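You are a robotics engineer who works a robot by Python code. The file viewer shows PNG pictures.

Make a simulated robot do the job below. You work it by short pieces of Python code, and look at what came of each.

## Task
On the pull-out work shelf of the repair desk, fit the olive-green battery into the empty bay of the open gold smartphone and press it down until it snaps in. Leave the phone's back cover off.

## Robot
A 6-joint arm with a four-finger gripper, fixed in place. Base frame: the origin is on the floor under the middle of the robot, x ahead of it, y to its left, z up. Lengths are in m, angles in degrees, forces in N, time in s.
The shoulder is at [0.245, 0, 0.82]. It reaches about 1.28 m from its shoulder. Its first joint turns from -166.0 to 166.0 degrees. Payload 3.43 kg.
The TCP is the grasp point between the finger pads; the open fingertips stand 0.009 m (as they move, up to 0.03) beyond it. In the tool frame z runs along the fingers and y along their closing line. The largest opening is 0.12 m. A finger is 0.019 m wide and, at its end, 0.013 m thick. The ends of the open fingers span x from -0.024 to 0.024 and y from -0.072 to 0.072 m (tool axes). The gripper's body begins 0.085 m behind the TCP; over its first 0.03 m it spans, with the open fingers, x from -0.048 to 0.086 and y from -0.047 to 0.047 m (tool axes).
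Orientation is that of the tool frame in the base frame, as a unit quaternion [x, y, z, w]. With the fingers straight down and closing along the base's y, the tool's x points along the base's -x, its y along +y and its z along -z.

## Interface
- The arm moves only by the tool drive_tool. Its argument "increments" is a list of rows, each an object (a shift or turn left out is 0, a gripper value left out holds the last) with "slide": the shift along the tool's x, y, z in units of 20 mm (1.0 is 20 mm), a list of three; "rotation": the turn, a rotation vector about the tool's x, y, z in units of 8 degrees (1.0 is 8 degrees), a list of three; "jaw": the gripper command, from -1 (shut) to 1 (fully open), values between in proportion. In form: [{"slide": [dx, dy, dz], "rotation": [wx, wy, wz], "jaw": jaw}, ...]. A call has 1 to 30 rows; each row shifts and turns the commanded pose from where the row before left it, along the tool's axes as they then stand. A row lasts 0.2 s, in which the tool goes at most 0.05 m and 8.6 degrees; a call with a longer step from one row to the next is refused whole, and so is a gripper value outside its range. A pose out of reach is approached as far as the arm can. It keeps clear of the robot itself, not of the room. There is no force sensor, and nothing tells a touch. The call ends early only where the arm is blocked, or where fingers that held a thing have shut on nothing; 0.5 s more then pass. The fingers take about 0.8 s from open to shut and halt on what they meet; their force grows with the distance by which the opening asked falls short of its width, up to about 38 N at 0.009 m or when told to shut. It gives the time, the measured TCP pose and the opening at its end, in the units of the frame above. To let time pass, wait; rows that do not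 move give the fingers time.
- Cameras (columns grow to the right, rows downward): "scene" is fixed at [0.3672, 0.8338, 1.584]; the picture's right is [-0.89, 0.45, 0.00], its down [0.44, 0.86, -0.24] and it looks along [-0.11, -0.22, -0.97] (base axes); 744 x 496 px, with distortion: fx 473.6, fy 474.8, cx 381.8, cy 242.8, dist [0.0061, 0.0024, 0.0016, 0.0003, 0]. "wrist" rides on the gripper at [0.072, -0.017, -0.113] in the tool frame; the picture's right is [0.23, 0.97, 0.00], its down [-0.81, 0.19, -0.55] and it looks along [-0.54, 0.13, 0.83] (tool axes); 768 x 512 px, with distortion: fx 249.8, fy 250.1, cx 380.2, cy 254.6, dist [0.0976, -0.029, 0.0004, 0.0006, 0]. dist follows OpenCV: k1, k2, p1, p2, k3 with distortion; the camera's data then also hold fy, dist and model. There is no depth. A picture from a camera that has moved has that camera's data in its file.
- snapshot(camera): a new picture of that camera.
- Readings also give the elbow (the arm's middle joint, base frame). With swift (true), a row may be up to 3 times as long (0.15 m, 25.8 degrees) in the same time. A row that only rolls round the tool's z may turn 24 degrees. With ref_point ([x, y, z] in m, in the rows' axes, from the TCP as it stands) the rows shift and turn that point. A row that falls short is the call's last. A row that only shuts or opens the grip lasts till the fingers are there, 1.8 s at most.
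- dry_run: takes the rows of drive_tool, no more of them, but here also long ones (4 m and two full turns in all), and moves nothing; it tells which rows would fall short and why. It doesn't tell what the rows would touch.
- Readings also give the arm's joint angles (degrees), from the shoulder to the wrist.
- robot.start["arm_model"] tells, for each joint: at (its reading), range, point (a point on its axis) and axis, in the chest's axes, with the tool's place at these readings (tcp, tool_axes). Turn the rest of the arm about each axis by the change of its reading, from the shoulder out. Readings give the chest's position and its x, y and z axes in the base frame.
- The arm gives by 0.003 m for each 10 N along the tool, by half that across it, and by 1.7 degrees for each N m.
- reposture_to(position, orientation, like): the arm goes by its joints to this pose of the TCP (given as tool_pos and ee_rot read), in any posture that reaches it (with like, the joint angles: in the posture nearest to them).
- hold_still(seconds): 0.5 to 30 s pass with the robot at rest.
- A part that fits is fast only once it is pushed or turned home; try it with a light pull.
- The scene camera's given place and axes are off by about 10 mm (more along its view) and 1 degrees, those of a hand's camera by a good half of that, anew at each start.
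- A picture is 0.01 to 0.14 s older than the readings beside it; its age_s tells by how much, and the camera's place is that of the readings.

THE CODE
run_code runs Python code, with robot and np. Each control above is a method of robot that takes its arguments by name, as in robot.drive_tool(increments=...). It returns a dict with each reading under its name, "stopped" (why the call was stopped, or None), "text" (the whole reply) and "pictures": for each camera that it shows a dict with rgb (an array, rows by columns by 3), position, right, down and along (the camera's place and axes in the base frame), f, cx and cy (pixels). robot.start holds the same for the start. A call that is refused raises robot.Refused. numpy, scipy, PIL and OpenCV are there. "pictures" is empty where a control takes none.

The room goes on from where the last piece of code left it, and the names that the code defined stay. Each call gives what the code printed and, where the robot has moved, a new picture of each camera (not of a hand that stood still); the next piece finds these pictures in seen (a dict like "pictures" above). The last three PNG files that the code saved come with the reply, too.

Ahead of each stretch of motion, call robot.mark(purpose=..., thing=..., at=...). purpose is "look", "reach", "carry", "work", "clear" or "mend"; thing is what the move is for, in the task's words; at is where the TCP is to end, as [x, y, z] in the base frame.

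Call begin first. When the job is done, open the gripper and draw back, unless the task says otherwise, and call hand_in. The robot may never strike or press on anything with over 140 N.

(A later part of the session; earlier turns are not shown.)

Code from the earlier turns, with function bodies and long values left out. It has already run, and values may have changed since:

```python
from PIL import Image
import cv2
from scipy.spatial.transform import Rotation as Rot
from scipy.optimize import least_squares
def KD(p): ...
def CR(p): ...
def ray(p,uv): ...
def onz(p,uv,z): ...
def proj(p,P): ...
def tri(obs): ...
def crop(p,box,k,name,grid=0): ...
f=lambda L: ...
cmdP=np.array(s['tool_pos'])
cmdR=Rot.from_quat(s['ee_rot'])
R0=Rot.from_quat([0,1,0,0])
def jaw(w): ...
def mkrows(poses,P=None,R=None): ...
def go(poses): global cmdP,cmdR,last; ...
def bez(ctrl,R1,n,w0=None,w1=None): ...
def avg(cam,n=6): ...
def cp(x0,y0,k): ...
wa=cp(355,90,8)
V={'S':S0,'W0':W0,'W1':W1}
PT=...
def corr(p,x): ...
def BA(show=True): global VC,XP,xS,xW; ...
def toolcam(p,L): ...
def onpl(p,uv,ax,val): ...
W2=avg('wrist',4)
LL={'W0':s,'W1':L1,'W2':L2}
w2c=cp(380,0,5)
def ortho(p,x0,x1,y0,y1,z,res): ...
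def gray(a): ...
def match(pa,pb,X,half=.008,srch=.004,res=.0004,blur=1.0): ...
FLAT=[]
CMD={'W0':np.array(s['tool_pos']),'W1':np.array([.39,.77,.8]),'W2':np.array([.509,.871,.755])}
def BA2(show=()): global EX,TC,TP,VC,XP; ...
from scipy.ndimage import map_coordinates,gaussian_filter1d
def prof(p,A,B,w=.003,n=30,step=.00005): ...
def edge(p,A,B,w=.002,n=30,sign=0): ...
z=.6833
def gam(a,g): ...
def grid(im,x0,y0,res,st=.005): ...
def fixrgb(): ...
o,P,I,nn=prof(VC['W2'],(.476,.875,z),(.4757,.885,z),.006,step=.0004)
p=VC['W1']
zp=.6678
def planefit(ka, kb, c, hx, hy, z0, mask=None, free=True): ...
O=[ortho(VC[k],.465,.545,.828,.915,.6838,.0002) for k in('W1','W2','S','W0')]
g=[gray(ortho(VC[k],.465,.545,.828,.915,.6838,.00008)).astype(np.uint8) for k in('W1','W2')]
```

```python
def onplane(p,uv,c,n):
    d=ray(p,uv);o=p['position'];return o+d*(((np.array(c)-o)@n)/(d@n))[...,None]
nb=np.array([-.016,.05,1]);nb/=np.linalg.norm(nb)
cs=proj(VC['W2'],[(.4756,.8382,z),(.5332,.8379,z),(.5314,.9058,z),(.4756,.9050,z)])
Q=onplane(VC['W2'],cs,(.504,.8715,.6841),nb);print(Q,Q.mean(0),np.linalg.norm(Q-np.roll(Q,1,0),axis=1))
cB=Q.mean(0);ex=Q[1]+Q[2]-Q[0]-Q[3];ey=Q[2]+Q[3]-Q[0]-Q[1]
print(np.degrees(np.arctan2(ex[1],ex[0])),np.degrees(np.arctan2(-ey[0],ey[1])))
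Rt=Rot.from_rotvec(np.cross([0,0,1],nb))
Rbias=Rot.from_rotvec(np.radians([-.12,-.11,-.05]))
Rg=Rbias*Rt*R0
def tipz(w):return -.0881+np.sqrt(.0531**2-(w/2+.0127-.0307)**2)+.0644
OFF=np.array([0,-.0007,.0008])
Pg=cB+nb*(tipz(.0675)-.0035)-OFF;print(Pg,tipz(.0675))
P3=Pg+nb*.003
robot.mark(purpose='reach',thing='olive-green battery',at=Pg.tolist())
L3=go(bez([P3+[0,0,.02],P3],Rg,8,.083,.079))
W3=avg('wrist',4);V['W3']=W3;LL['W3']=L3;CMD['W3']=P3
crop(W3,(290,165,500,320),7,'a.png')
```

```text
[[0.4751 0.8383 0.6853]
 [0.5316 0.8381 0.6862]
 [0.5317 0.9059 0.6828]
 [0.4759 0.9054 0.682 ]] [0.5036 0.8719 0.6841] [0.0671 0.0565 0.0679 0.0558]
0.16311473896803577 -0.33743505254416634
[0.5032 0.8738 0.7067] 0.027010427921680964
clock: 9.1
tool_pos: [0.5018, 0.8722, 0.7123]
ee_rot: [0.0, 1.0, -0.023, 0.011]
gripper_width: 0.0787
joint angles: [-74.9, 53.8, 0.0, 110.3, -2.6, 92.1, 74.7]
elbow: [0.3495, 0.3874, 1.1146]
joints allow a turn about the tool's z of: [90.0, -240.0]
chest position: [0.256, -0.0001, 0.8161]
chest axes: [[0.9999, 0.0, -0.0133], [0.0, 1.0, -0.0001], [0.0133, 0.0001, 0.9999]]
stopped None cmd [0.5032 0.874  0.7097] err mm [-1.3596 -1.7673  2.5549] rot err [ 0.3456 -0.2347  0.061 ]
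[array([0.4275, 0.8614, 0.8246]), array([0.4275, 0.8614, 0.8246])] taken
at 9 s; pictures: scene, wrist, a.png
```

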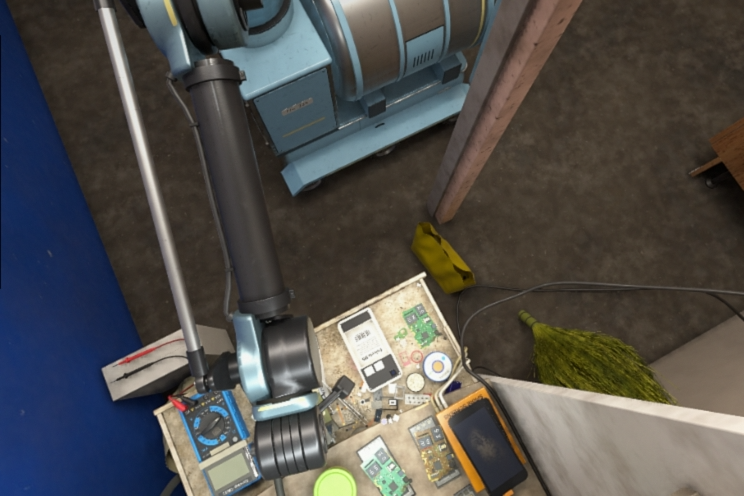

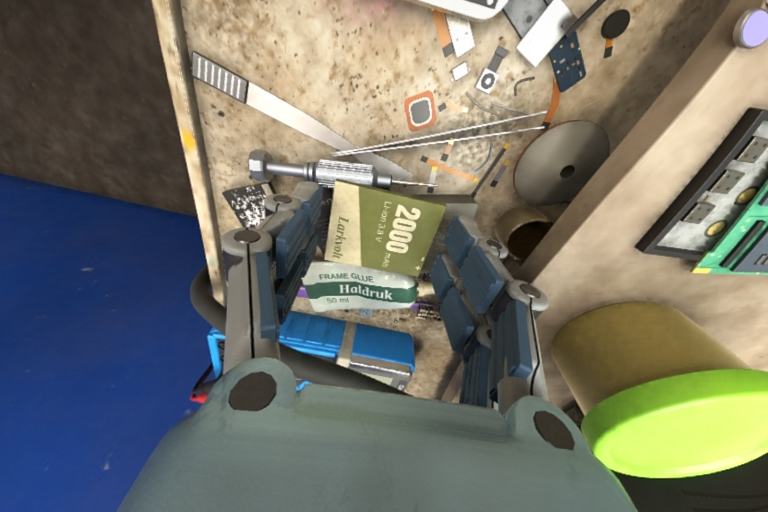

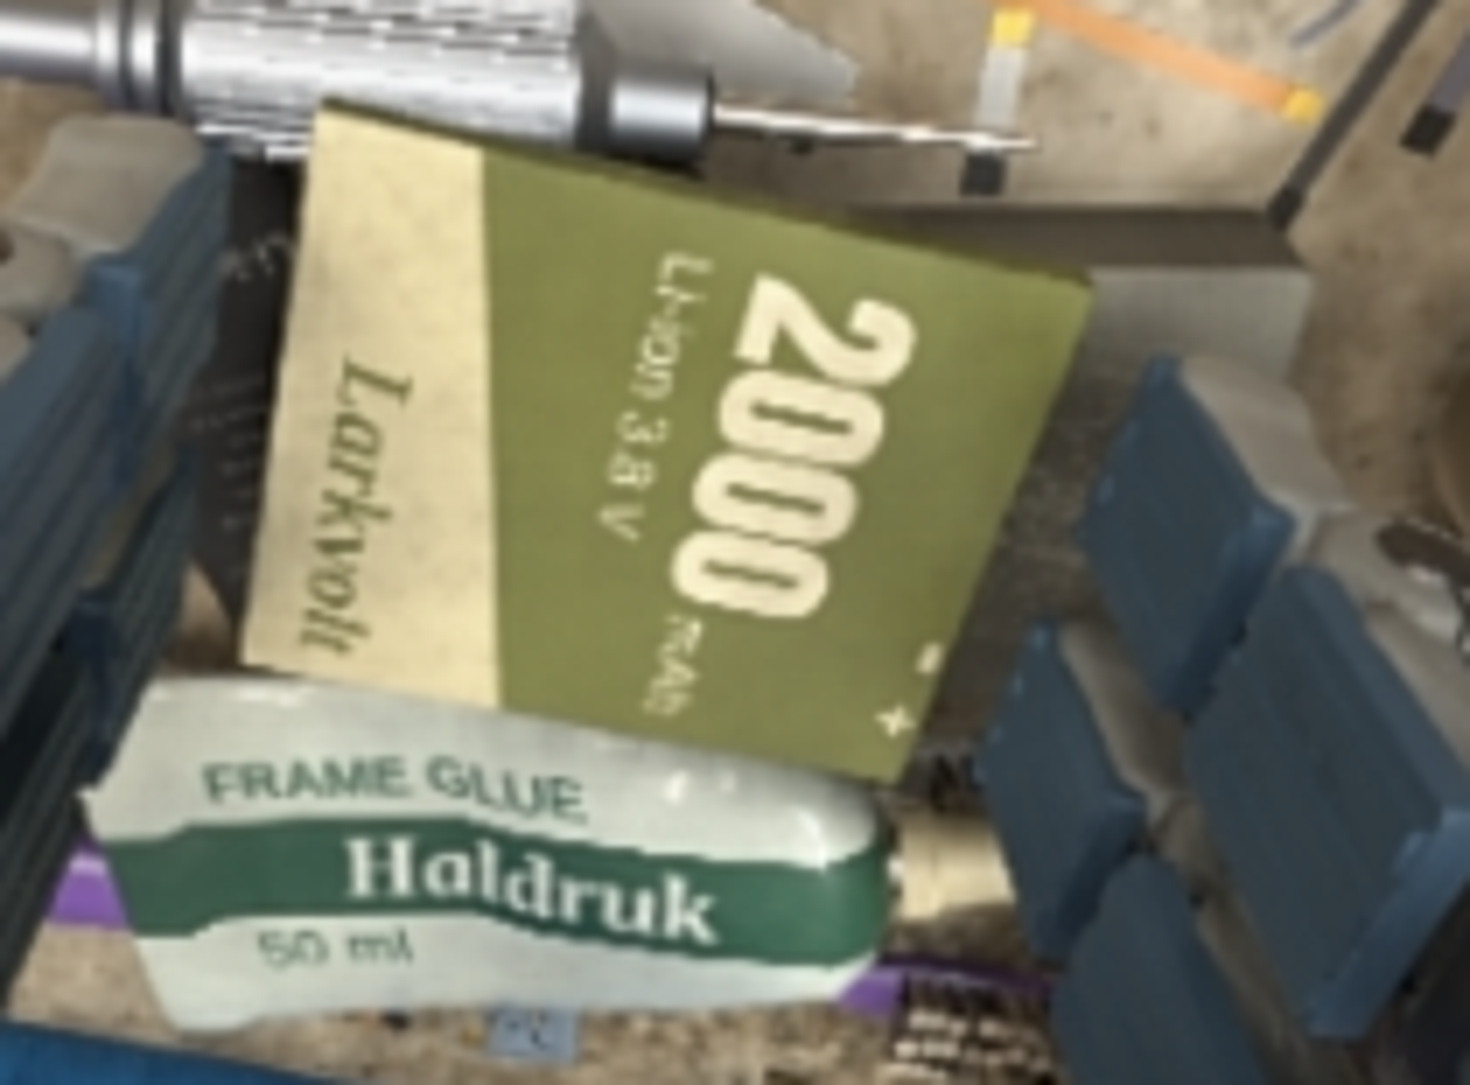

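```python
w3=cp(290,165,7)
for n,uv in {'b_fl':w3(320,110),'b_fr':w3(241,660),'b_rr':w3(895,782),'b_rl':w3(1093,288),'b_s1':w3(481,149),'b_s2':w3(498,707),'plus':w3(894,719),'tin1':w3(1314,270),'tubeD':w3(178,1035)}.items():PT[n]['W3']=uv
CMD.pop('W3')
def pnp(k,names):
    X=np.array([XP[n] for n in names]);uv=np.array([PT[n][k] for n in names])
    q=dict(TC);R=Rot.from_quat(LL[k]['ee_rot']);q['position']=LL[k]['tool_pos']+R.apply(TC['position']);q['right'],q['down'],q['along']=R.apply(CR(TC));q['rgb']=V[k]['rgb']
    if names:q=corr(q,least_squares(lambda x:np.r_[(proj(corr(q,x),X)-uv).ravel()/.4,x/[.001,.001,.001,.002,.002,.002]],np.zeros(6),x_scale=.001).x)
    return q
VC['W3']=pnp('W3',[n for n in PT if 'W3' in PT[n]])
for n in PT:
    if (n in FLAT or n[:2]=='bt' or n in('chip','lilac','yel')) and 'W2' in PT[n]:
        X=onz(VC['W2'],PT[n]['W2'],XP[n][2]);uv,c=match(VC['W2'],VC['W3'],X,blur=.7,srch=.003);print(n,round(float(c),2),end='; ')
        if c>.8:PT[n]['W3']=uv
for n in('b_fl','b_fr','b_s1','b_s2','b_rr'):
    for k in('S','W0'):PT[n].pop(k,None)
BA2(('b','tin','plus'));fixrgb()
def intool(k,X):return TP[k][1].inv().apply(np.array(X)-TP[k][0])
print(intool('W3',[XP[n] for n in('b_fl','b_fr','b_rr','b_rl')]))
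print(planefit('W3','W1',(.504,.8715),.026,.032,.684,lambda P:P[...,1]<.895))
```

```text
chip 0.96; lilac 0.0; f5 0.0; f6 0.0; f7 0.94; f9 0.0; f10 0.0; f11 0.97; f12 0.96; f13 0.97; f14 0.97; f15 0.97; f16 0.96; f17 0.96; f18 0.98; f19 0.85; f20 0.97; f21 0.71; f22 0.54; f23 0.77; f25 0.83; f26 0.95; f27 0.95; bt0 0.96; bt1 0.92; bt2 0.94; bt3 0.92; bt4 0.95; 
xS [ 0.0104  0.0057  0.0021  0.0103 -0.0186 -0.0023] 
xW [-0.0004 -0.0046 -0.0025  0.0093 -0.0007  0.0002] [0.0002 0.0004 0.001  0.0017 0.0011 0.0009] rms 0.630158296009523
extras [ 0.6581  0.6682  0.0231  0.0047 -0.0005 -0.001   0.0011  0.0001  0.009
  0.0235] [0.0011 0.0012 0.0002 0.0001 0.0004 0.0004 0.0004 0.0003 0.0006 0.0007]
sym [[ 0.0307 -0.0881]
 [ 0.0723 -0.0554]
 [ 0.0716 -0.0217]
 [ 0.0552 -0.0408]
 [ 0.0541 -0.0078]]
W0 [0.0195 0.4564 0.9294] [0.0785 0.0817 0.024 ]
W1 [0.3889 0.7691 0.8015] [ 0.1367  0.1098 -0.0192]
W2 [0.509  0.87   0.7558] [0.1512 0.1061 0.0644]
W3 [0.5018 0.8729 0.7118] [-2.6747 -1.2243  0.0751]
b_fl [0.4762 0.8381 0.6837] [0.7 0.4 1.3] 0.1
b_fr [0.5315 0.8378 0.6857] [1.  0.4 1.5] 0.9
b_rr [0.529  0.9045 0.6864] [1.1 0.6 1.7] 0.4
b_s1 [0.4761 0.8516 0.6836] [0.7 0.4 1.3] 0.3
b_s2 [0.5307 0.8638 0.6858] [1.  0.4 1.6] 0.4
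tin [0.3116 0.9188 0.6688] [0.7 0.9 1.7] 0.2
b_rl [0.4753 0.9044 0.6829] [0.8 0.6 2. ] 0.2
tin1 [0.4718 0.9241 0.6756] [0.8 0.8 1.9] 0.7
tin2 [0.5153 0.9337 0.6788] [0.9 0.8 2. ] 0.2
plus [0.5229 0.9024 0.6838] [1.  0.6 1.6] 0.3
bt0 [0.4851 0.8861 0.6832] [0.7 0.4 1.4] 0.2
bt1 [0.5002 0.886  0.6835] [0.8 0.4 1.4] 0.2
bt2 [0.5131 0.8859 0.6841] [0.8 0.4 1.4] 0.2
bt3 [0.5091 0.8486 0.6861] [0.8 0.4 1.3] 0.2
bt4 [0.49   0.8728 0.6836] [0.7 0.4 1.4] 0.1
[[ 0.0262 -0.0334  0.0292]
 [-0.0291 -0.0338  0.0283]
 [-0.0267  0.0328  0.0245]
 [ 0.027   0.0328  0.0269]]
(array([ 0.6843,  0.0265, -0.0171,  0.5898]), np.float64(7.97883402045246))
at 9 s; pictures: none, as the robot has not moved
```

```python
from scipy.ndimage import spline_filter
def edgepts(rgb,a,b,n=30,w=2.0,t0=.08,t1=.92,ch=None,sign=0):
    a=np.array(a,float);b=np.array(b,float);t=(b-a)/np.linalg.norm(b-a);nn=np.array([-t[1],t[0]])
    o=np.arange(-w,w+.01,.05);P=(a+np.linspace(t0,t1,n)[:,None]*(b-a))[:,None]+o[None,:,None]*nn
    I=np.stack([map_coordinates((rgb[...,c]/255.)**1.5,[P[...,1],P[...,0]],order=3) for c in range(3)],-1)
    G=gaussian_filter1d(I,6,axis=1,order=1,mode='nearest')
    g=np.linalg.norm(G,axis=2) if ch is None else (abs(G@ch) if sign==0 else sign*(G@ch))
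    return P[np.arange(n),g.argmax(1)]
def rectfit(cam,E,L,c0,fixrot=None):
    # E: edge points for tool +x, -x, -y, +y sides
    def res(x):
        R=Rot.from_rotvec(x[3:6]);n=R.apply([0,0,1]);r=[]
        for e,ax,v in zip(E,(0,0,1,1),(x[6]/2,-x[6]/2,-L/2,L/2)):
            r.append((R.inv().apply(onplane(cam,e,x[:3],n)-x[:3])[:,ax]-v)*1e4)
        if fixrot is not None:r.append((x[3:5]-fixrot)*1e4)
        return np.concatenate(r)
    o=least_squares(res,np.r_[c0,0,0,0,.055],loss='soft_l1',x_scale=.001);x=o.x
    print('centre',x[:3],'rot',np.degrees(x[3:6]),'width',x[6],'rms mm',np.sqrt(np.mean(o.fun**2))/10);return x
c=[PT[n]['W3'] for n in('b_fl','b_fr','b_rr','b_rl')];im=W3['rgb']
E3=[edgepts(im,c[0],c[3],ch=np.ones(3),sign=1),edgepts(im,c[1],c[2],ch=np.array([-.5,-.5,1]),sign=1),edgepts(im,c[0],c[1],t0=.15),edgepts(im,c[3],c[2],t0=.15)]
xb=rectfit(TC,E3,.0668,[0,0,.028])
c2=[PT[n]['W2'] for n in('b_fl','b_fr','b_rr','b_rl')];im=W2['rgb']
E2=[edgepts(im,c2[0],c2[3],ch=np.ones(3),sign=1),edgepts(im,c2[1],c2[2],ch=np.array([-.5,-.5,1]),sign=1),edgepts(im,c2[0],c2[1],t0=.15),edgepts(im,c2[3],c2[2],ch=np.array([-.5,-.5,1]))]
xb2=rectfit(TC,E2,.0668,[0,0,.07])
for k,x in(('W2',xb2),('W3',xb)):print(TP[k][0]+TP[k][1].apply(x[:3]),(TP[k][1]*Rot.from_rotvec(x[3:6])).apply([0,0,-1]))
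o,P,I,nn=prof(VC['W3'],(.476,.840,.685),(.476,.849,.685),.004,step=.0002);print(np.c_[o*1000,I.mean(0).round()][3:28].T)
crop(W3,(325,170,480,225),10,'a.png')
```

```text
centre [-0.0005 -0.      0.0266] rot [ 0.5854 -0.5177  0.2415] width 0.05508433158225829 rms mm 0.15686434209806263
centre [0.0061 0.0013 0.0694] rot [ 4.9593 -1.2397  0.2897] width 0.054910060797042866 rms mm 0.17697080225780332
[0.5027 0.8715 0.6864] [-0.0196  0.0838  0.9963]
[0.5029 0.8716 0.6853] [-0.0304  0.0569  0.9979]
[[ -3.4  -3.2  -3.   -2.8  -2.6  -2.4  -2.2  -2.   -1.8  -1.6  -1.4  -1.2
   -1.   -0.8  -0.6  -0.4  -0.2   0.    0.2   0.4   0.6   0.8   1.    1.2
    1.4]
 [216.  208.  202.  197.  192.  185.  174.  158.  138.  116.   98.   89.
   94.  112.  141.  174.  202.  224.  236.  241.  242.  241.  239.  238.
  238. ]
 [217.  209.  203.  198.  193.  186.  174.  157.  136.  114.   95.   85.
   88.  105.  133.  164.  192.  212.  224.  229.  229.  228.  226.  225.
  224. ]
 [218.  210.  203.  198.  192.  182.  168.  148.  124.   97.   74.   60.
   59.   73.   97.  125.  150.  169.  179.  183.  182.  180.  178.  177.
  176. ]]
at 9 s; pictures: a.png
```

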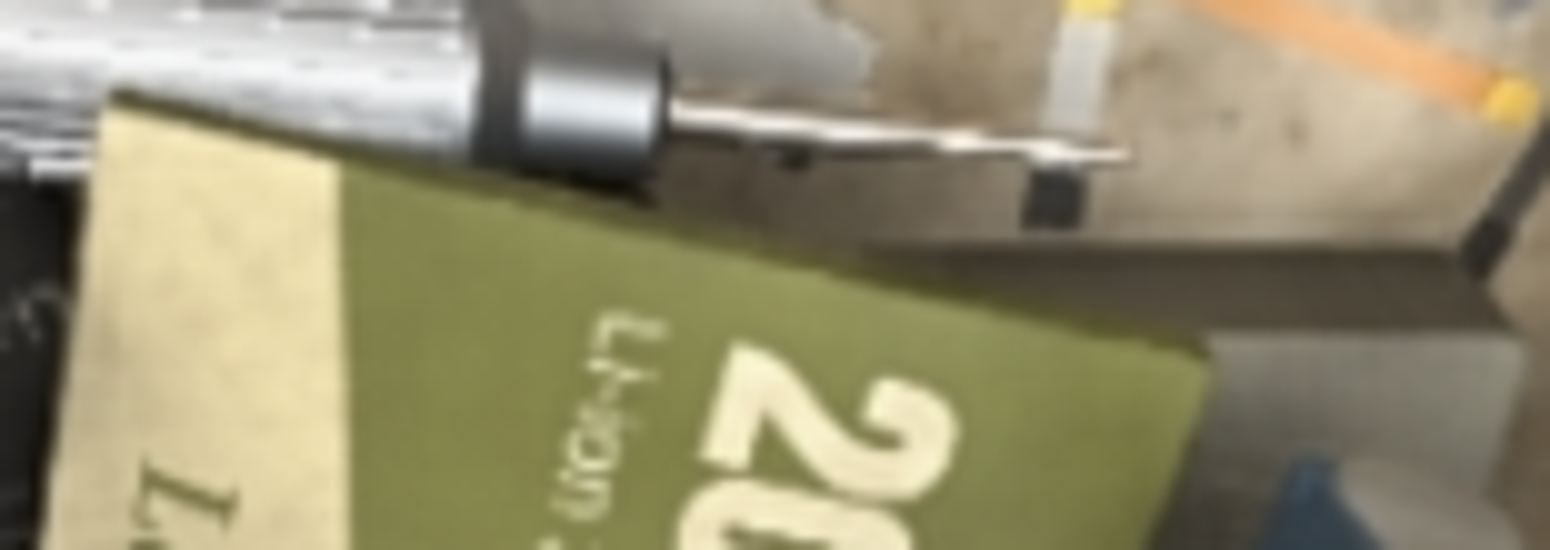

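```python
P4=cmdP+cmdR.apply([-.0003,0,.0036])
L4=go(bez([P4],cmdR,3,.0725,.0725))
W4=avg('wrist',4);V4=W4
def track(camA,imA,camB,imB,pts,n,half=.007):
    # match plane patches about pts (normal n) of picture A in picture B; gives pixels in B
    out=[];e1=np.cross(n,[0,1,0]);e1/=np.linalg.norm(e1);e2=np.cross(n,e1);res=.0003
    def patch(c,im,X,h):
        o=np.arange(-h,h+1)*res;uv=proj(c,X+o[:,None,None]*e1+o[None,:,None]*e2).astype(np.float32)
        g=cv2.remap(gray(im),uv[...,0],uv[...,1],cv2.INTER_CUBIC);return cv2.GaussianBlur(g,(0,0),1)
    h=int(half/res);sr=22
    for X in pts:
        C=cv2.matchTemplate(patch(camB,imB,X,h+sr),patch(camA,imA,X,h),cv2.TM_CCOEFF_NORMED);i,j=np.unravel_index(C.argmax(),C.shape)
        if min(i,j)==0 or max(i,j)==2*sr:out.append([0,0,0]);continue
        sub=lambda a,b,c:(a-c)/(2*(a-2*b+c))
        out.append([*proj(camB,X+(i+sub(*C[i-1:i+2,j])-sr)*res*e1+(j+sub(*C[i,j-1:j+2])-sr)*res*e2),C.max()])
    return np.array(out)
def camat(P,R,rgb=None):
    q=dict(TC);q['position']=np.array(P)+R.apply(TC['position']);q['right'],q['down'],q['along']=R.apply(CR(TC));q['rgb']=rgb;return q
def locate(W,L,ref,pts,thr=.85):
    P=np.array(L['tool_pos']);R=Rot.from_quat(L['ee_rot']);pts=np.array(pts)
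    m=track(ref,ref['rgb'],camat(P,R),W['rgb'],pts,np.array([0,0,1.]));ok=m[:,2]>thr
    o=least_squares(lambda x:np.r_[(proj(camat(P+x[:3],Rot.from_rotvec(x[3:])*R),pts[ok])-m[ok,:2]).ravel()/.25,x/[.001,.001,.001,.0015,.0015,.0015]],np.zeros(6),x_scale=.001,loss='soft_l1')
    P,R=P+o.x[:3],Rot.from_rotvec(o.x[3:])*R
    print('located',np.round(P,5),np.degrees((R*R0.inv()).as_rotvec()),ok.sum(),'of',len(ok),'rms',np.sqrt(np.mean(o.fun**2))*.25);return P,R
ptsB=[XP[n] for n in PT if 'W3' in PT[n] and (n in FLAT or n in('chip','yel'))]+[np.array([.41,.905,.66]),np.array([.565,.875,.678])]
TP['W4']=locate(W4,L4,VC['W3'],ptsB+[XP['bt%d'%i] for i in range(5)])
cBw=TP['W3'][0]+TP['W3'][1].apply([-.001,0,.0275]);print('battery top centre in tool',intool('W4',cBw))
crop(W4,(290,165,500,320),7,'a.png')
```

```text
clock: 10.4
tool_pos: [0.5031, 0.8734, 0.7072]
ee_rot: [-0.001, 1.0, -0.028, 0.007]
gripper_width: 0.073
joint angles: [-74.8, 54.3, 0.0, 110.4, -2.4, 92.6, 74.6]
elbow: [0.3507, 0.3924, 1.1137]
joints allow a turn about the tool's z of: [90.0, -240.0]
chest position: [0.256, -0.0001, 0.8162]
chest axes: [[0.9999, 0.0, -0.0133], [0.0, 1.0, -0.0001], [0.0133, 0.0001, 0.9999]]
stopped None cmd [0.5035 0.8738 0.7062] err mm [-0.4238 -0.3799  1.0441] rot err [-0.2278  0.2266  0.1584]
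[array([0.4303, 0.8612, 0.8218]), array([0.4303, 0.8612, 0.8218])] taken
located [0.5031 0.8729 0.7075] [-3.1857 -0.8133  0.0655] 22 of 22 rms 0.07980202263493243
battery top centre in tool [ 0.     -0.      0.0232]
at 10 s; pictures: scene, wrist, a.png
```

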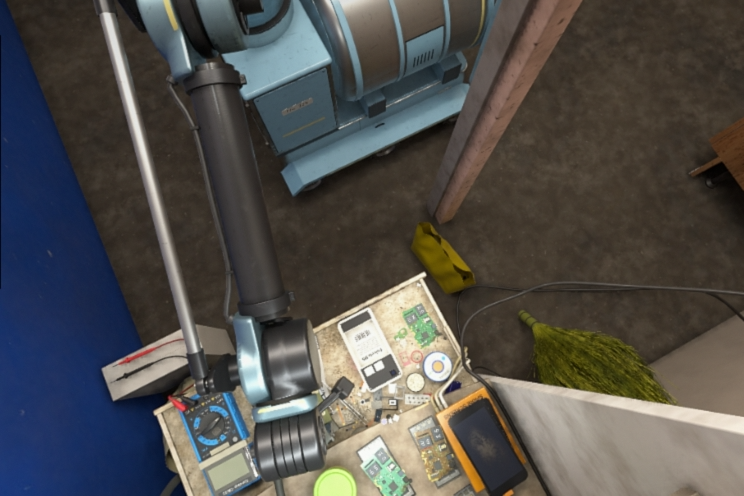

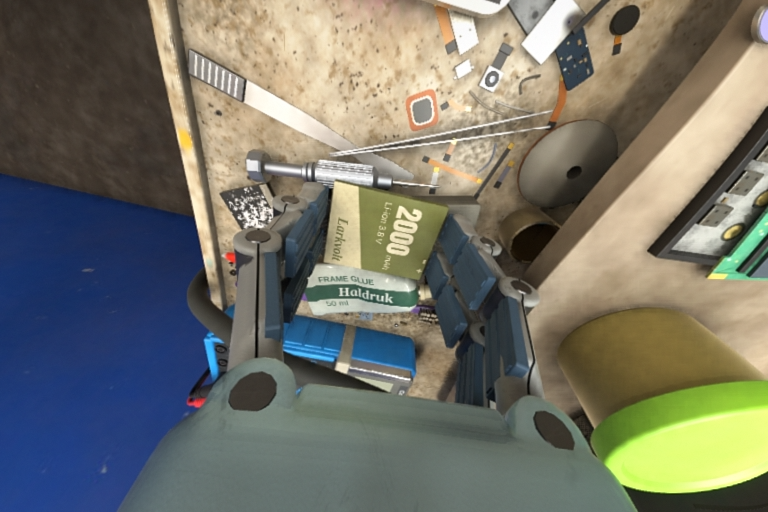

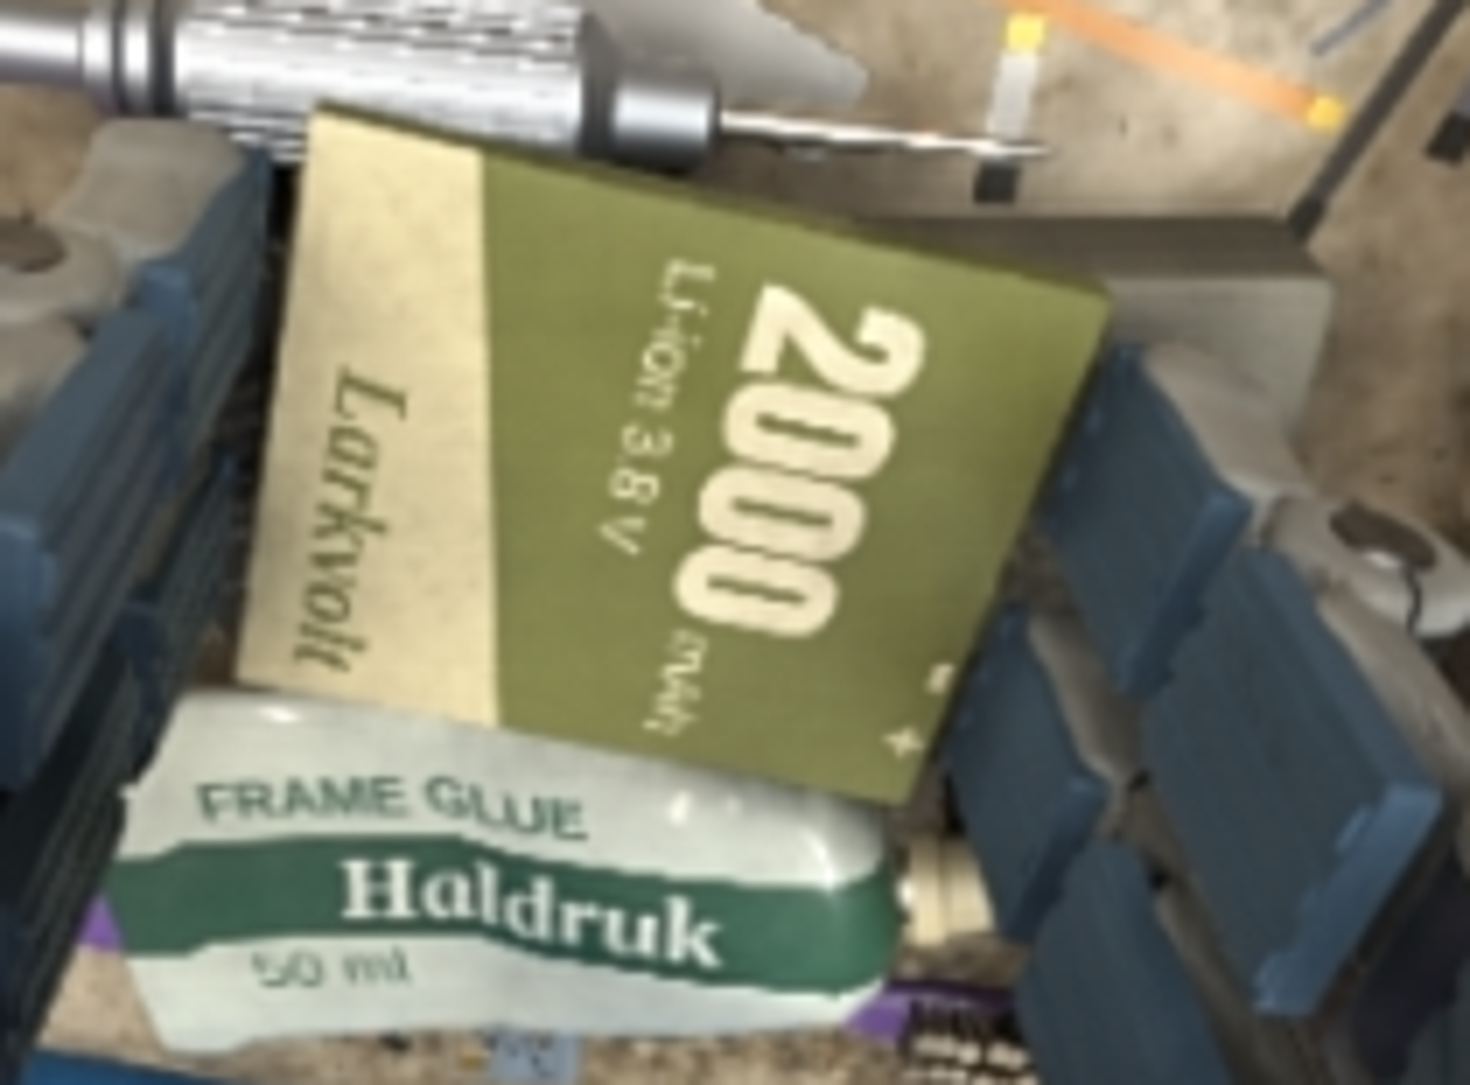

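```python
P5=cmdP+cmdR.apply([0,0,-.0006])
L5=go([(P5,cmdR,.068),(P5,cmdR,.062),(P5,cmdR,.062)])
W5=avg('wrist',4)
TP['W5']=locate(W5,L5,VC['W3'],ptsB);print('battery top centre in tool',intool('W5',cBw))
def battfit(W,x0,L=.0672,fixrot=None):
    R=Rot.from_rotvec(x0[3:6]);c=proj(TC,x0[:3]+R.apply([(x0[6]/2,-L/2,0),(-x0[6]/2,-L/2,0),(-x0[6]/2,L/2,0),(x0[6]/2,L/2,0)]));im=W['rgb']
    yb=np.array([.5,.5,-1])
    E=[edgepts(im,c[0],c[3],ch=np.ones(3),sign=1),edgepts(im,c[1],c[2],ch=yb,sign=-1),edgepts(im,c[0],c[1],t0=.15),edgepts(im,c[3],c[2],t0=.15)]
    return rectfit(TC,E,L,x0[:3],fixrot)
xb5=battfit(W5,np.r_[0,0,.0237,0,0,0,.0554]);xb5=battfit(W5,xb5)
crop(W5,(290,165,500,320),7,'a.png')
```

```text
clock: 11.8
tool_pos: [0.5032, 0.873, 0.7075]
ee_rot: [-0.001, 1.0, -0.023, 0.009]
gripper_width: 0.0682
joint angles: [-74.8, 54.0, 0.0, 110.6, -2.4, 92.1, 74.7]
elbow: [0.3526, 0.3878, 1.1107]
joints allow a turn about the tool's z of: [90.0, -240.0]
chest position: [0.256, -0.0001, 0.8161]
chest axes: [[0.9999, 0.0, -0.0133], [0.0, 1.0, -0.0001], [0.0133, 0.0001, 0.9999]]
stopped None cmd [0.5035 0.8738 0.7068] err mm [-0.3131 -0.8111  0.745 ] rot err [ 0.3447 -0.0027  0.1695]
[array([0.4279, 0.8608, 0.8217]), array([0.4279, 0.8608, 0.8217])] taken
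located [0.5021 0.8727 0.7079] [-2.6528 -1.0358  0.07  ] 17 of 17 rms 0.07432222961614235
battery top centre in tool [-0.0008 -0.      0.0236]
centre [-0.0006  0.0001  0.024 ] rot [ 0.7396 -0.3074 -0.0116] width 0.05558964328201248 rms mm 0.2569657484098401
centre [-0.0006  0.0001  0.024 ] rot [ 0.7255 -0.2803  0.0014] width 0.05560618595398299 rms mm 0.1955947136116106
at 12 s; pictures: scene, wrist, a.png
```

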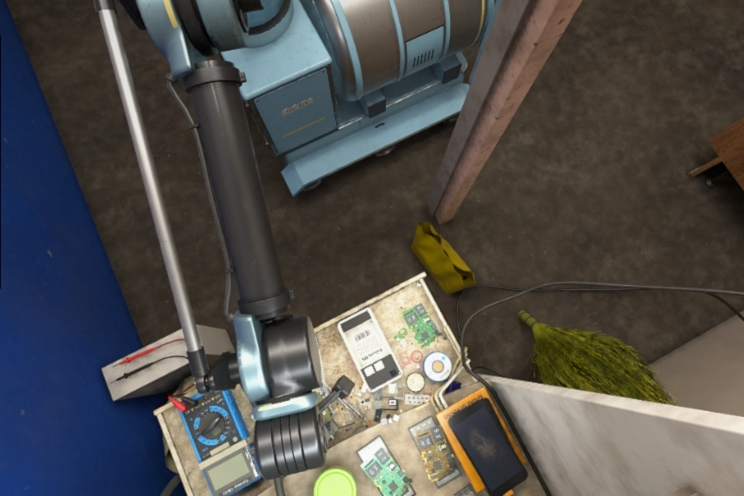

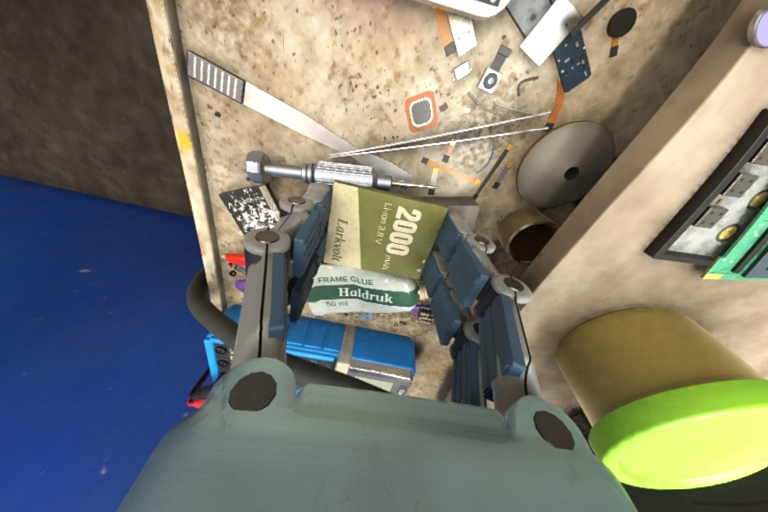

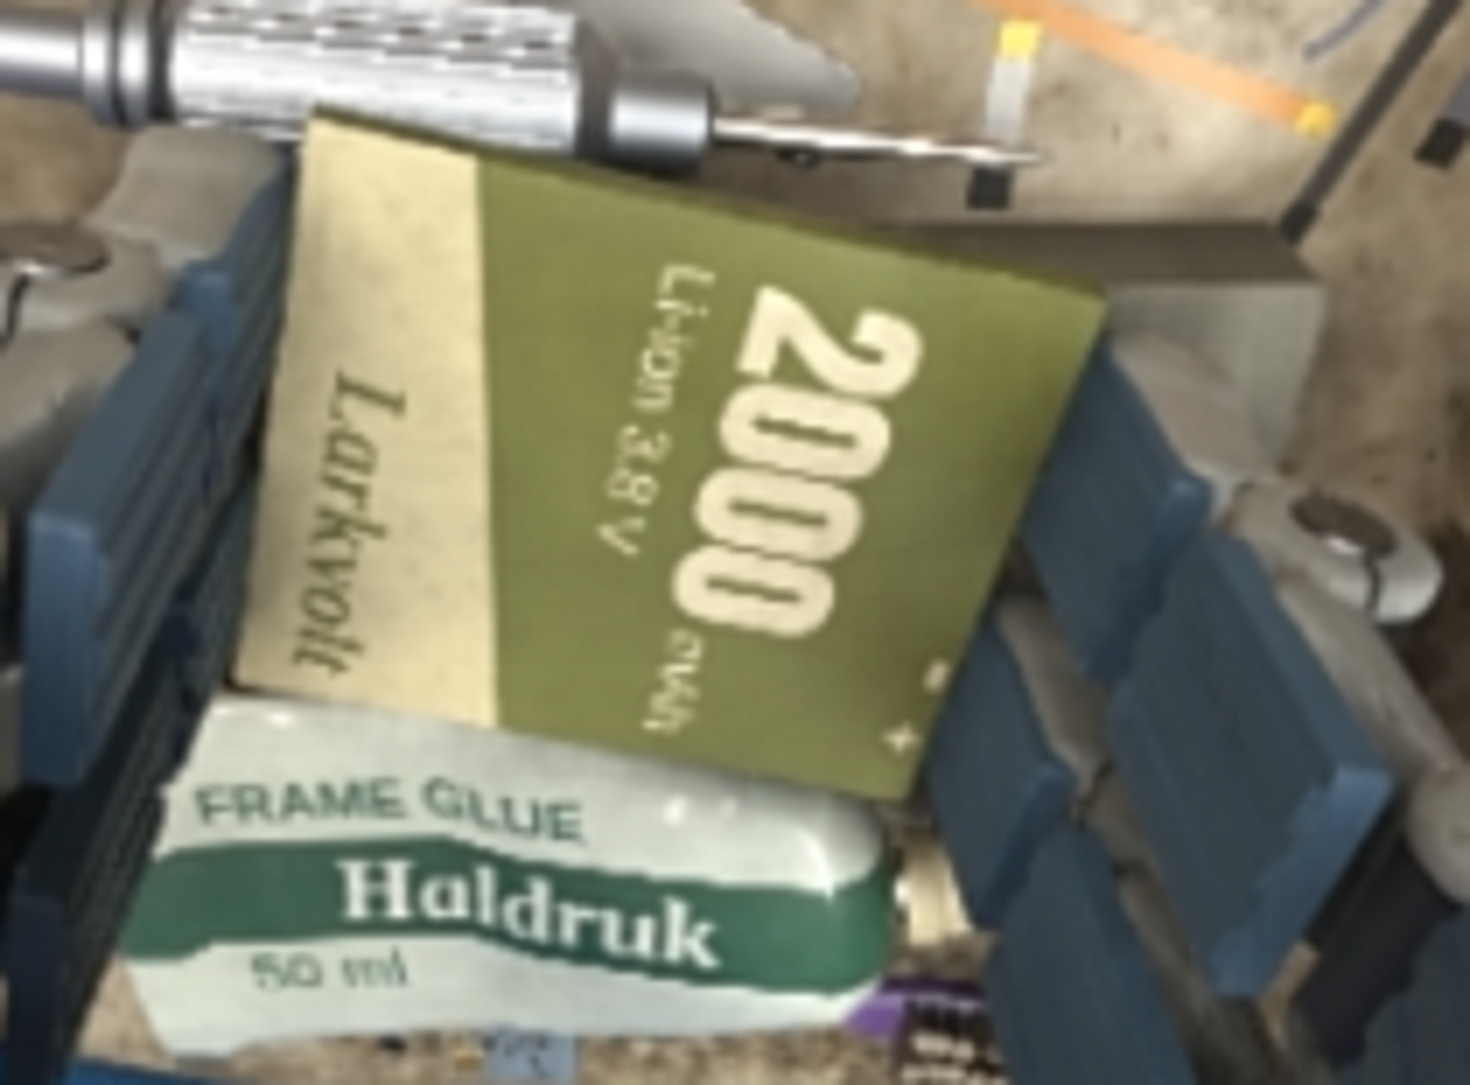

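```python
Rp=Rot.from_rotvec(np.radians([.25,0,-.07]))*R0
P7=np.array([.3612,.816,.713])
robot.mark(purpose='carry',thing='olive-green battery',at=[.361,.816,.695])
P6=cmdP+cmdR.apply([0,0,-.018])
L6=go(bez([P6],cmdR,4))
W6=avg('wrist',2);xb6=battfit(W6,xb5)
if np.abs(xb6[:3]-xb5[:3]).max()<.001 and np.abs(xb6[3:6]-xb5[3:6]).max()<.03 and L6['gripper_width']>.0655:
    L7=go(bez([P6+[-.02,-.008,.025],P7+[.01,.004,.04],P7],Rp,13))
    W7=avg('wrist',4);xb7=battfit(W7,xb6)
    crop(W7,(270,125,570,325),5,'a.png')
```

```text
clock: 13.0
tool_pos: [0.5029, 0.8743, 0.7256]
ee_rot: [-0.001, 1.0, -0.023, 0.009]
gripper_width: 0.0682
joint angles: [-74.8, 53.3, 0.0, 108.7, -2.4, 92.1, 74.7]
elbow: [0.3483, 0.3855, 1.119]
joints allow a turn about the tool's z of: [90.0, -240.0]
chest position: [0.256, -0.0001, 0.8161]
chest axes: [[0.9999, 0.0, -0.0133], [0.0, 1.0, -0.0001], [0.0133, 0.0001, 0.9999]]
stopped None cmd [0.5032 0.8747 0.7247] err mm [-0.2919 -0.4474  0.8722] rot err [ 0.3447 -0.0027  0.1695]
[array([0.4294, 0.862 , 0.8395]), array([0.4294, 0.862 , 0.8395])] taken
centre [-0.0007  0.0001  0.024 ] rot [ 0.4122 -0.485  -0.0155] width 0.055774510607968425 rms mm 0.29322403982246337
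clock: 16.0
tool_pos: [0.3619, 0.8152, 0.7139]
ee_rot: [0.0, 1.0, 0.002, 0.001]
gripper_width: 0.0682
joint angles: [-82.8, 42.9, 0.0, 120.3, -0.9, 89.6, 82.8]
elbow: [0.286, 0.3369, 1.1855]
joints allow a turn about the tool's z of: [90.0, -250.0]
chest position: [0.2559, -0.0001, 0.8162]
chest axes: [[0.9999, 0.0, -0.0132], [0.0, 1.0, -0.0001], [0.0132, 0.0001, 0.9999]]
stopped None cmd [0.3612 0.816  0.713 ] err mm [ 0.7 -0.8  0.9] rot err [-0.0209 -0.1147  0.0697]
[array([0.2892, 0.7959, 0.8288]), array([0.2892, 0.7959, 0.8288])] taken
centre [-0.0003  0.0002  0.0236] rot [ 1.6929 -1.1482  0.2083] width 0.05479244759072782 rms mm 0.5891379205511877
at 16 s; pictures: scene, wrist, a.png
```

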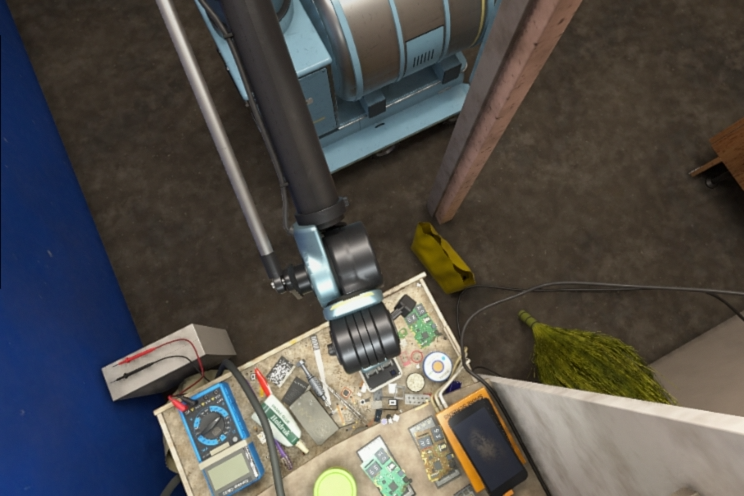

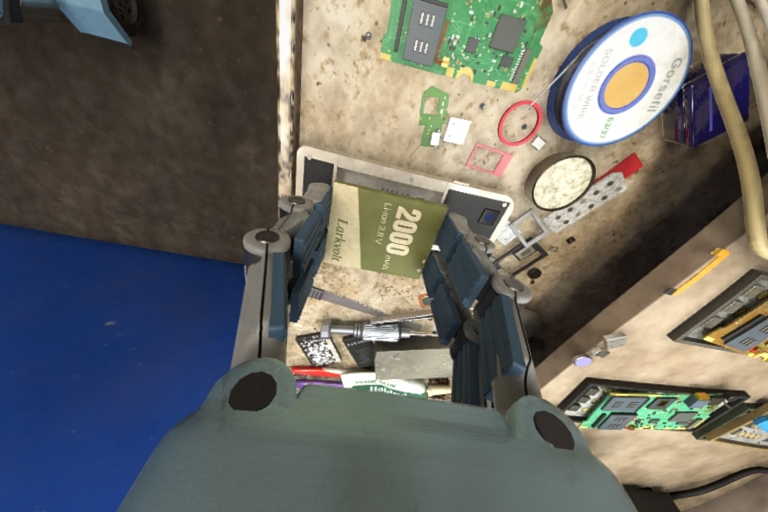

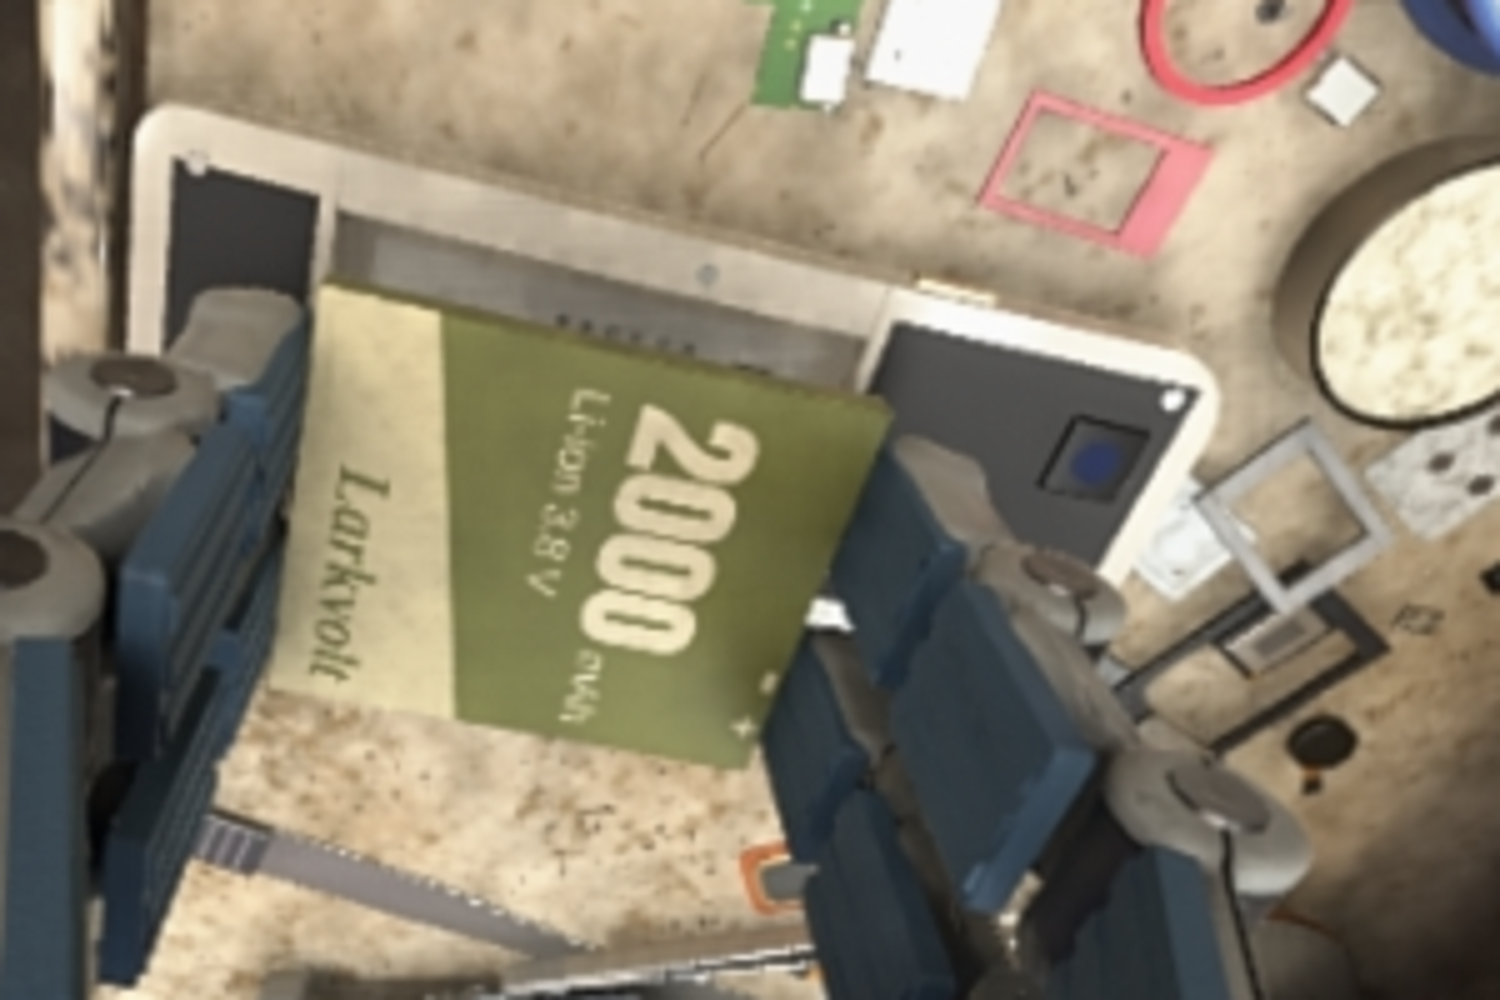

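```python
V['W7']=W7;LL['W7']=L7;w7=cp(270,125,5);S7=seen['scene']
for n,uv in {'ph_c':w7(173,157),'ph_d':w7(321,195),'ph_e':w7(893,321),'ph_h':w7(1200,391)}.items():PT[n]['W7']=uv
PT['ph_screw']={'W1':wa(1391,461),'W7':w7(1172,400)}
PT['ph_screw2']={'W1':wa(1119,955),'W2':w2c(435,34)}
PT['bay_a']={'W1':wa(428,231),'W7':w7(337,208)};PT['bay_b']={'W1':wa(1037,387),'W7':w7(866,341)}
PT['lens']={'W1':wa(1297,542),'W7':w7(1097,463)}
VC['W7']=pnp('W7',['ph_c','ph_d','ph_e','ph_h'])
for n in list(PT):
    if (n in FLAT and (XP[n][0]<.32 or (XP[n][0]<.445 and .795<XP[n][1]<.85))) or n=='lilac':
        X=onz(VC['W1'],PT[n]['W1'],XP[n][2]);uv,c=match(VC['W1'],VC['W7'],X,blur=.5,srch=.003);print(n,round(float(c),2),end='; ')
        if c>.8:PT[n]['W7']=uv
for i,(uv,zz) in enumerate([((484,159),.6585),((432,108),.659),((470,45),.661),((424,35),.662),((628,82),.672),((571,241),.659),((590,200),.66)]):
    X=onz(VC['W7'],uv,zz);u1,c=match(VC['W7'],VC['W1'],X,blur=1.3,srch=.003);print(round(float(c),2),end=' ')
    if c>.8:PT['g%d'%i]={'W7':np.array(uv,float),'W1':u1}
TPold=dict(TP)
BA2(('ph','bay','lens','bt','g'));fixrgb()
m=track(TC,W5['rgb'],TC,W7['rgb'],np.array([(.018,.014,.024),(0,.014,.024),(-.014,.014,.024),(-.006,-.022,.024),(-.018,-.022,.024)]),np.array([0,0,1.]))
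print(onpl(TC,m[:,:2],2,.024),m[:,2])
Image.fromarray(grid(ortho(VC['W7'],.315,.375,.75,.905,.668,.0001),.315,.75,.0001)).save('a.png')
```

```text
lilac 0.84; f5 0.23; f6 0.48; f11 0.93; f12 0.95; f13 0.95; f14 0.93; f16 0.92; f17 0.94; f18 0.94; f31 0.92; f32 0.97; f33 0.94; f34 0.95; f35 0.91; f36 0.92; f37 0.89; f38 0.84; 0.86 0.92 0.87 0.0 0.93 0.98 0.84 
xS [ 0.0107  0.0064  0.0024  0.0097 -0.018  -0.0022] 
xW [-0.0001 -0.0046 -0.0021  0.0096 -0.0001  0.0004] [0.0002 0.0004 0.0009 0.0015 0.0011 0.0009] rms 0.6142181997621212
extras [ 0.6582  0.6686  0.0231  0.0047 -0.0003 -0.0009  0.0011  0.0001  0.009
  0.0234] [0.001  0.0011 0.0002 0.0001 0.0004 0.0004 0.0004 0.0003 0.0006 0.0007]
sym [[ 0.0307 -0.088 ]
 [ 0.0723 -0.0553]
 [ 0.0715 -0.0217]
 [ 0.0552 -0.0407]
 [ 0.054  -0.0078]]
W0 [0.0196 0.4566 0.9293] [0.079  0.0789 0.0148]
W1 [0.3891 0.7691 0.8015] [ 0.1415  0.1112 -0.0258]
W2 [0.5091 0.87   0.7558] [0.1348 0.1081 0.049 ]
W3 [0.5019 0.8729 0.7119] [-2.6846 -1.2239  0.0643]
W7 [0.3614 0.8149 0.7139] [ 0.2219 -0.1214  0.0583]
ph_a [0.3899 0.7602 0.6685] [0.6 0.4 1.1] 0.3
ph_b [0.3903 0.7775 0.6685] [0.6 0.4 1.1] 1.0
ph_c [0.3313 0.7603 0.6684] [0.6 0.4 1.1] 0.8
ph_d [0.3312 0.7779 0.6685] [0.6 0.4 1.1] 0.5
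ph_e [0.3296 0.852  0.6686] [0.6 0.4 1.1] 0.4
ph_f [0.3924 0.8519 0.6687] [0.7 0.5 1.1] 0.4
ph_g [0.3928 0.8936 0.6688] [0.6 0.4 1.1] 0.8
ph_h [0.3298 0.8944 0.6687] [0.6 0.5 1.1] 0.5
bt0 [0.4852 0.8861 0.6833] [0.7 0.4 1.4] 0.2
bt1 [0.5003 0.8859 0.6836] [0.8 0.4 1.4] 0.2
bt2 [0.5132 0.8859 0.6842] [0.8 0.4 1.3] 0.2
bt3 [0.5093 0.8486 0.6862] [0.8 0.3 1.3] 0.2
bt4 [0.4902 0.8728 0.6836] [0.7 0.4 1.3] 0.1
ph_screw [0.3317 0.8914 0.6687] [0.6 0.5 1.1] 0.3
ph_screw2 [0.3911 0.8909 0.6688] [0.6 0.4 1.1] 0.6
bay_a [0.3329 0.7799 0.6663] [0.6 0.4 1.6] 0.1
bay_b [0.3324 0.8488 0.6706] [0.6 0.7 1.8] 0.1
lens [0.3409 0.884  0.6726] [0.7 0.9 1.8] 0.2
g0 [0.3099 0.87   0.6582] [0.6 0.9 2.2] 0.0
g1 [0.2911 0.828  0.6586] [0.6 0.6 2.1] 0.1
g2 [0.2624 0.8367 0.66  ] [0.7 0.8 2.7] 0.0
g4 [0.261  0.9141 0.6723] [0.8 2.4 3.4] 0.1
g5 [0.3513 0.9608 0.658 ] [0.8 1.7 2.1] 0.0
g6 [0.3196 0.9499 0.6599] [0.7 1.8 2.2] 0.3
[[ 0.018   0.014   0.024 ]
 [ 0.      0.0141  0.024 ]
 [-0.014   0.014   0.024 ]
 [-0.006  -0.022   0.024 ]
 [-0.018  -0.022   0.024 ]] [0.9987 0.9788 0.9937 0.9852 0.9896]
at 16 s; pictures: a.png
```

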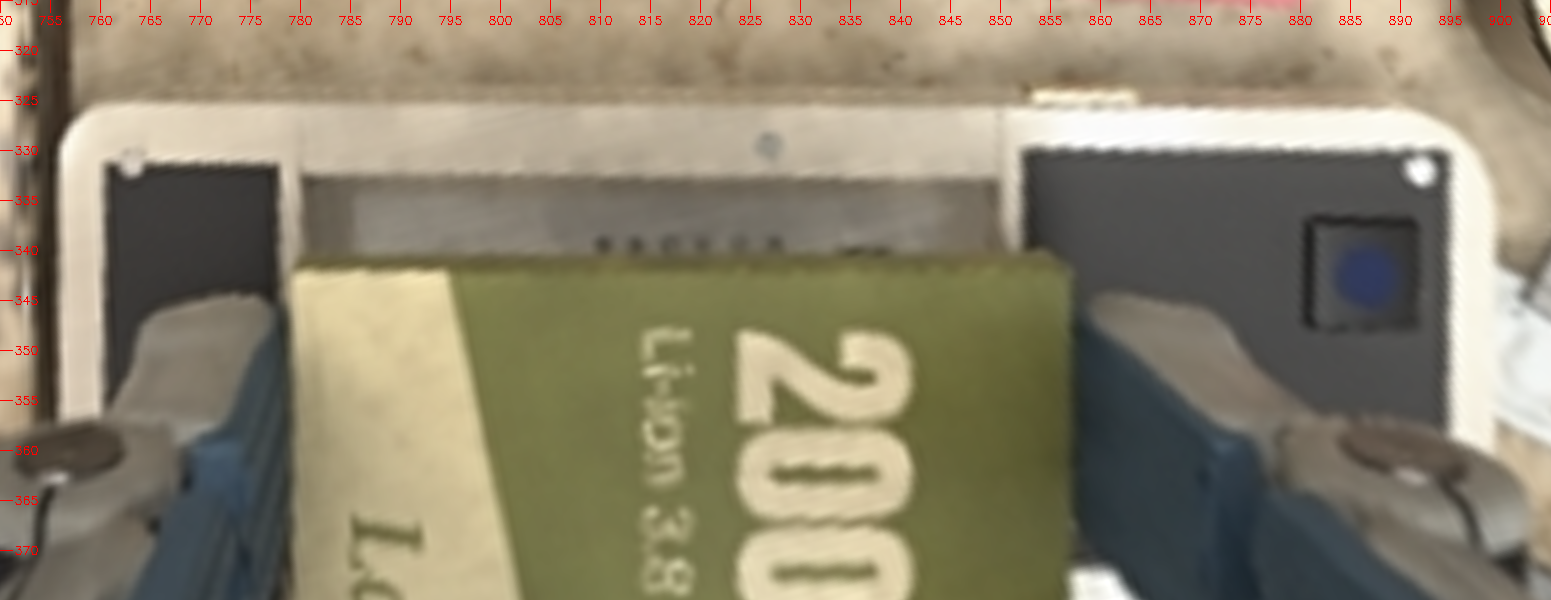

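```python
xb5=battfit(W5,xb5)
P8=cmdP+[-.0008,-.0003,-.0154]
L8=go(bez([P8+[0,0,.006],P8],cmdR,5))
W8=avg('wrist',4)
ptsP=[XP[n] for n in PT if 'W7' in PT[n] and (n in FLAT or n[0]=='g' or n in('lilac','ph_c','ph_h'))]
ptsP=[onz(VC['W7'],proj(VC['W7'],X),X[2]) for X in ptsP]
def report(W,L,name='a.png'):
    P,R=locate(W,L,VC['W7'],ptsP);c=camat(P,R,W['rgb'])
    m=track(TC,W5['rgb'],TC,W['rgb'],np.array([(.018,.014,.024),(-.014,.014,.024),(-.006,-.022,.024)]),np.array([0,0,1.]))
    print('slip mm',1000*(onpl(TC,m[:,:2],2,.024)-[(.018,.014,.024),(-.014,.014,.024),(-.006,-.022,.024)])[:,:2].ravel())
    print('batt bottom centre',P+R.apply(xb5[:3]+[0,0,.0047]))
    Image.fromarray(grid(ortho(c,.315,.405,.75,.905,.668,.0001),.315,.75,.0001)).save(name);return c
C8=report(W8,L8)
```

```text
centre [-0.0007  0.0001  0.0241] rot [ 0.7637 -0.279   0.0036] width 0.05561912442590131 rms mm 0.19128402548693252
clock: 17.3
tool_pos: [0.3598, 0.815, 0.698]
ee_rot: [0.0, 1.0, 0.002, 0.002]
gripper_width: 0.0682
joint angles: [-82.9, 43.8, 0.0, 121.9, -0.9, 89.6, 82.9]
elbow: [0.2881, 0.3397, 1.1818]
joints allow a turn about the tool's z of: [90.0, -250.0]
chest position: [0.2559, -0.0001, 0.8162]
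chest axes: [[0.9999, 0.0, -0.0133], [0.0, 1.0, -0.0001], [0.0133, 0.0001, 0.9999]]
stopped None cmd [0.3604 0.8157 0.6976] err mm [-0.6 -0.7  0.4] rot err [-0.021  -0.2293  0.0695]
[array([0.2873, 0.7969, 0.8116]), array([0.2873, 0.7969, 0.8116])] taken
located [0.3599 0.8145 0.6989] [ 0.2131 -0.1606  0.0868] 24 of 24 rms 0.10776371531202239
slip mm [ 0.0113 -0.0089 -0.0055  0.0195  0.0178  0.0259]
batt bottom centre [0.3606 0.8147 0.6701]
at 17 s; pictures: scene, wrist, a.png
```

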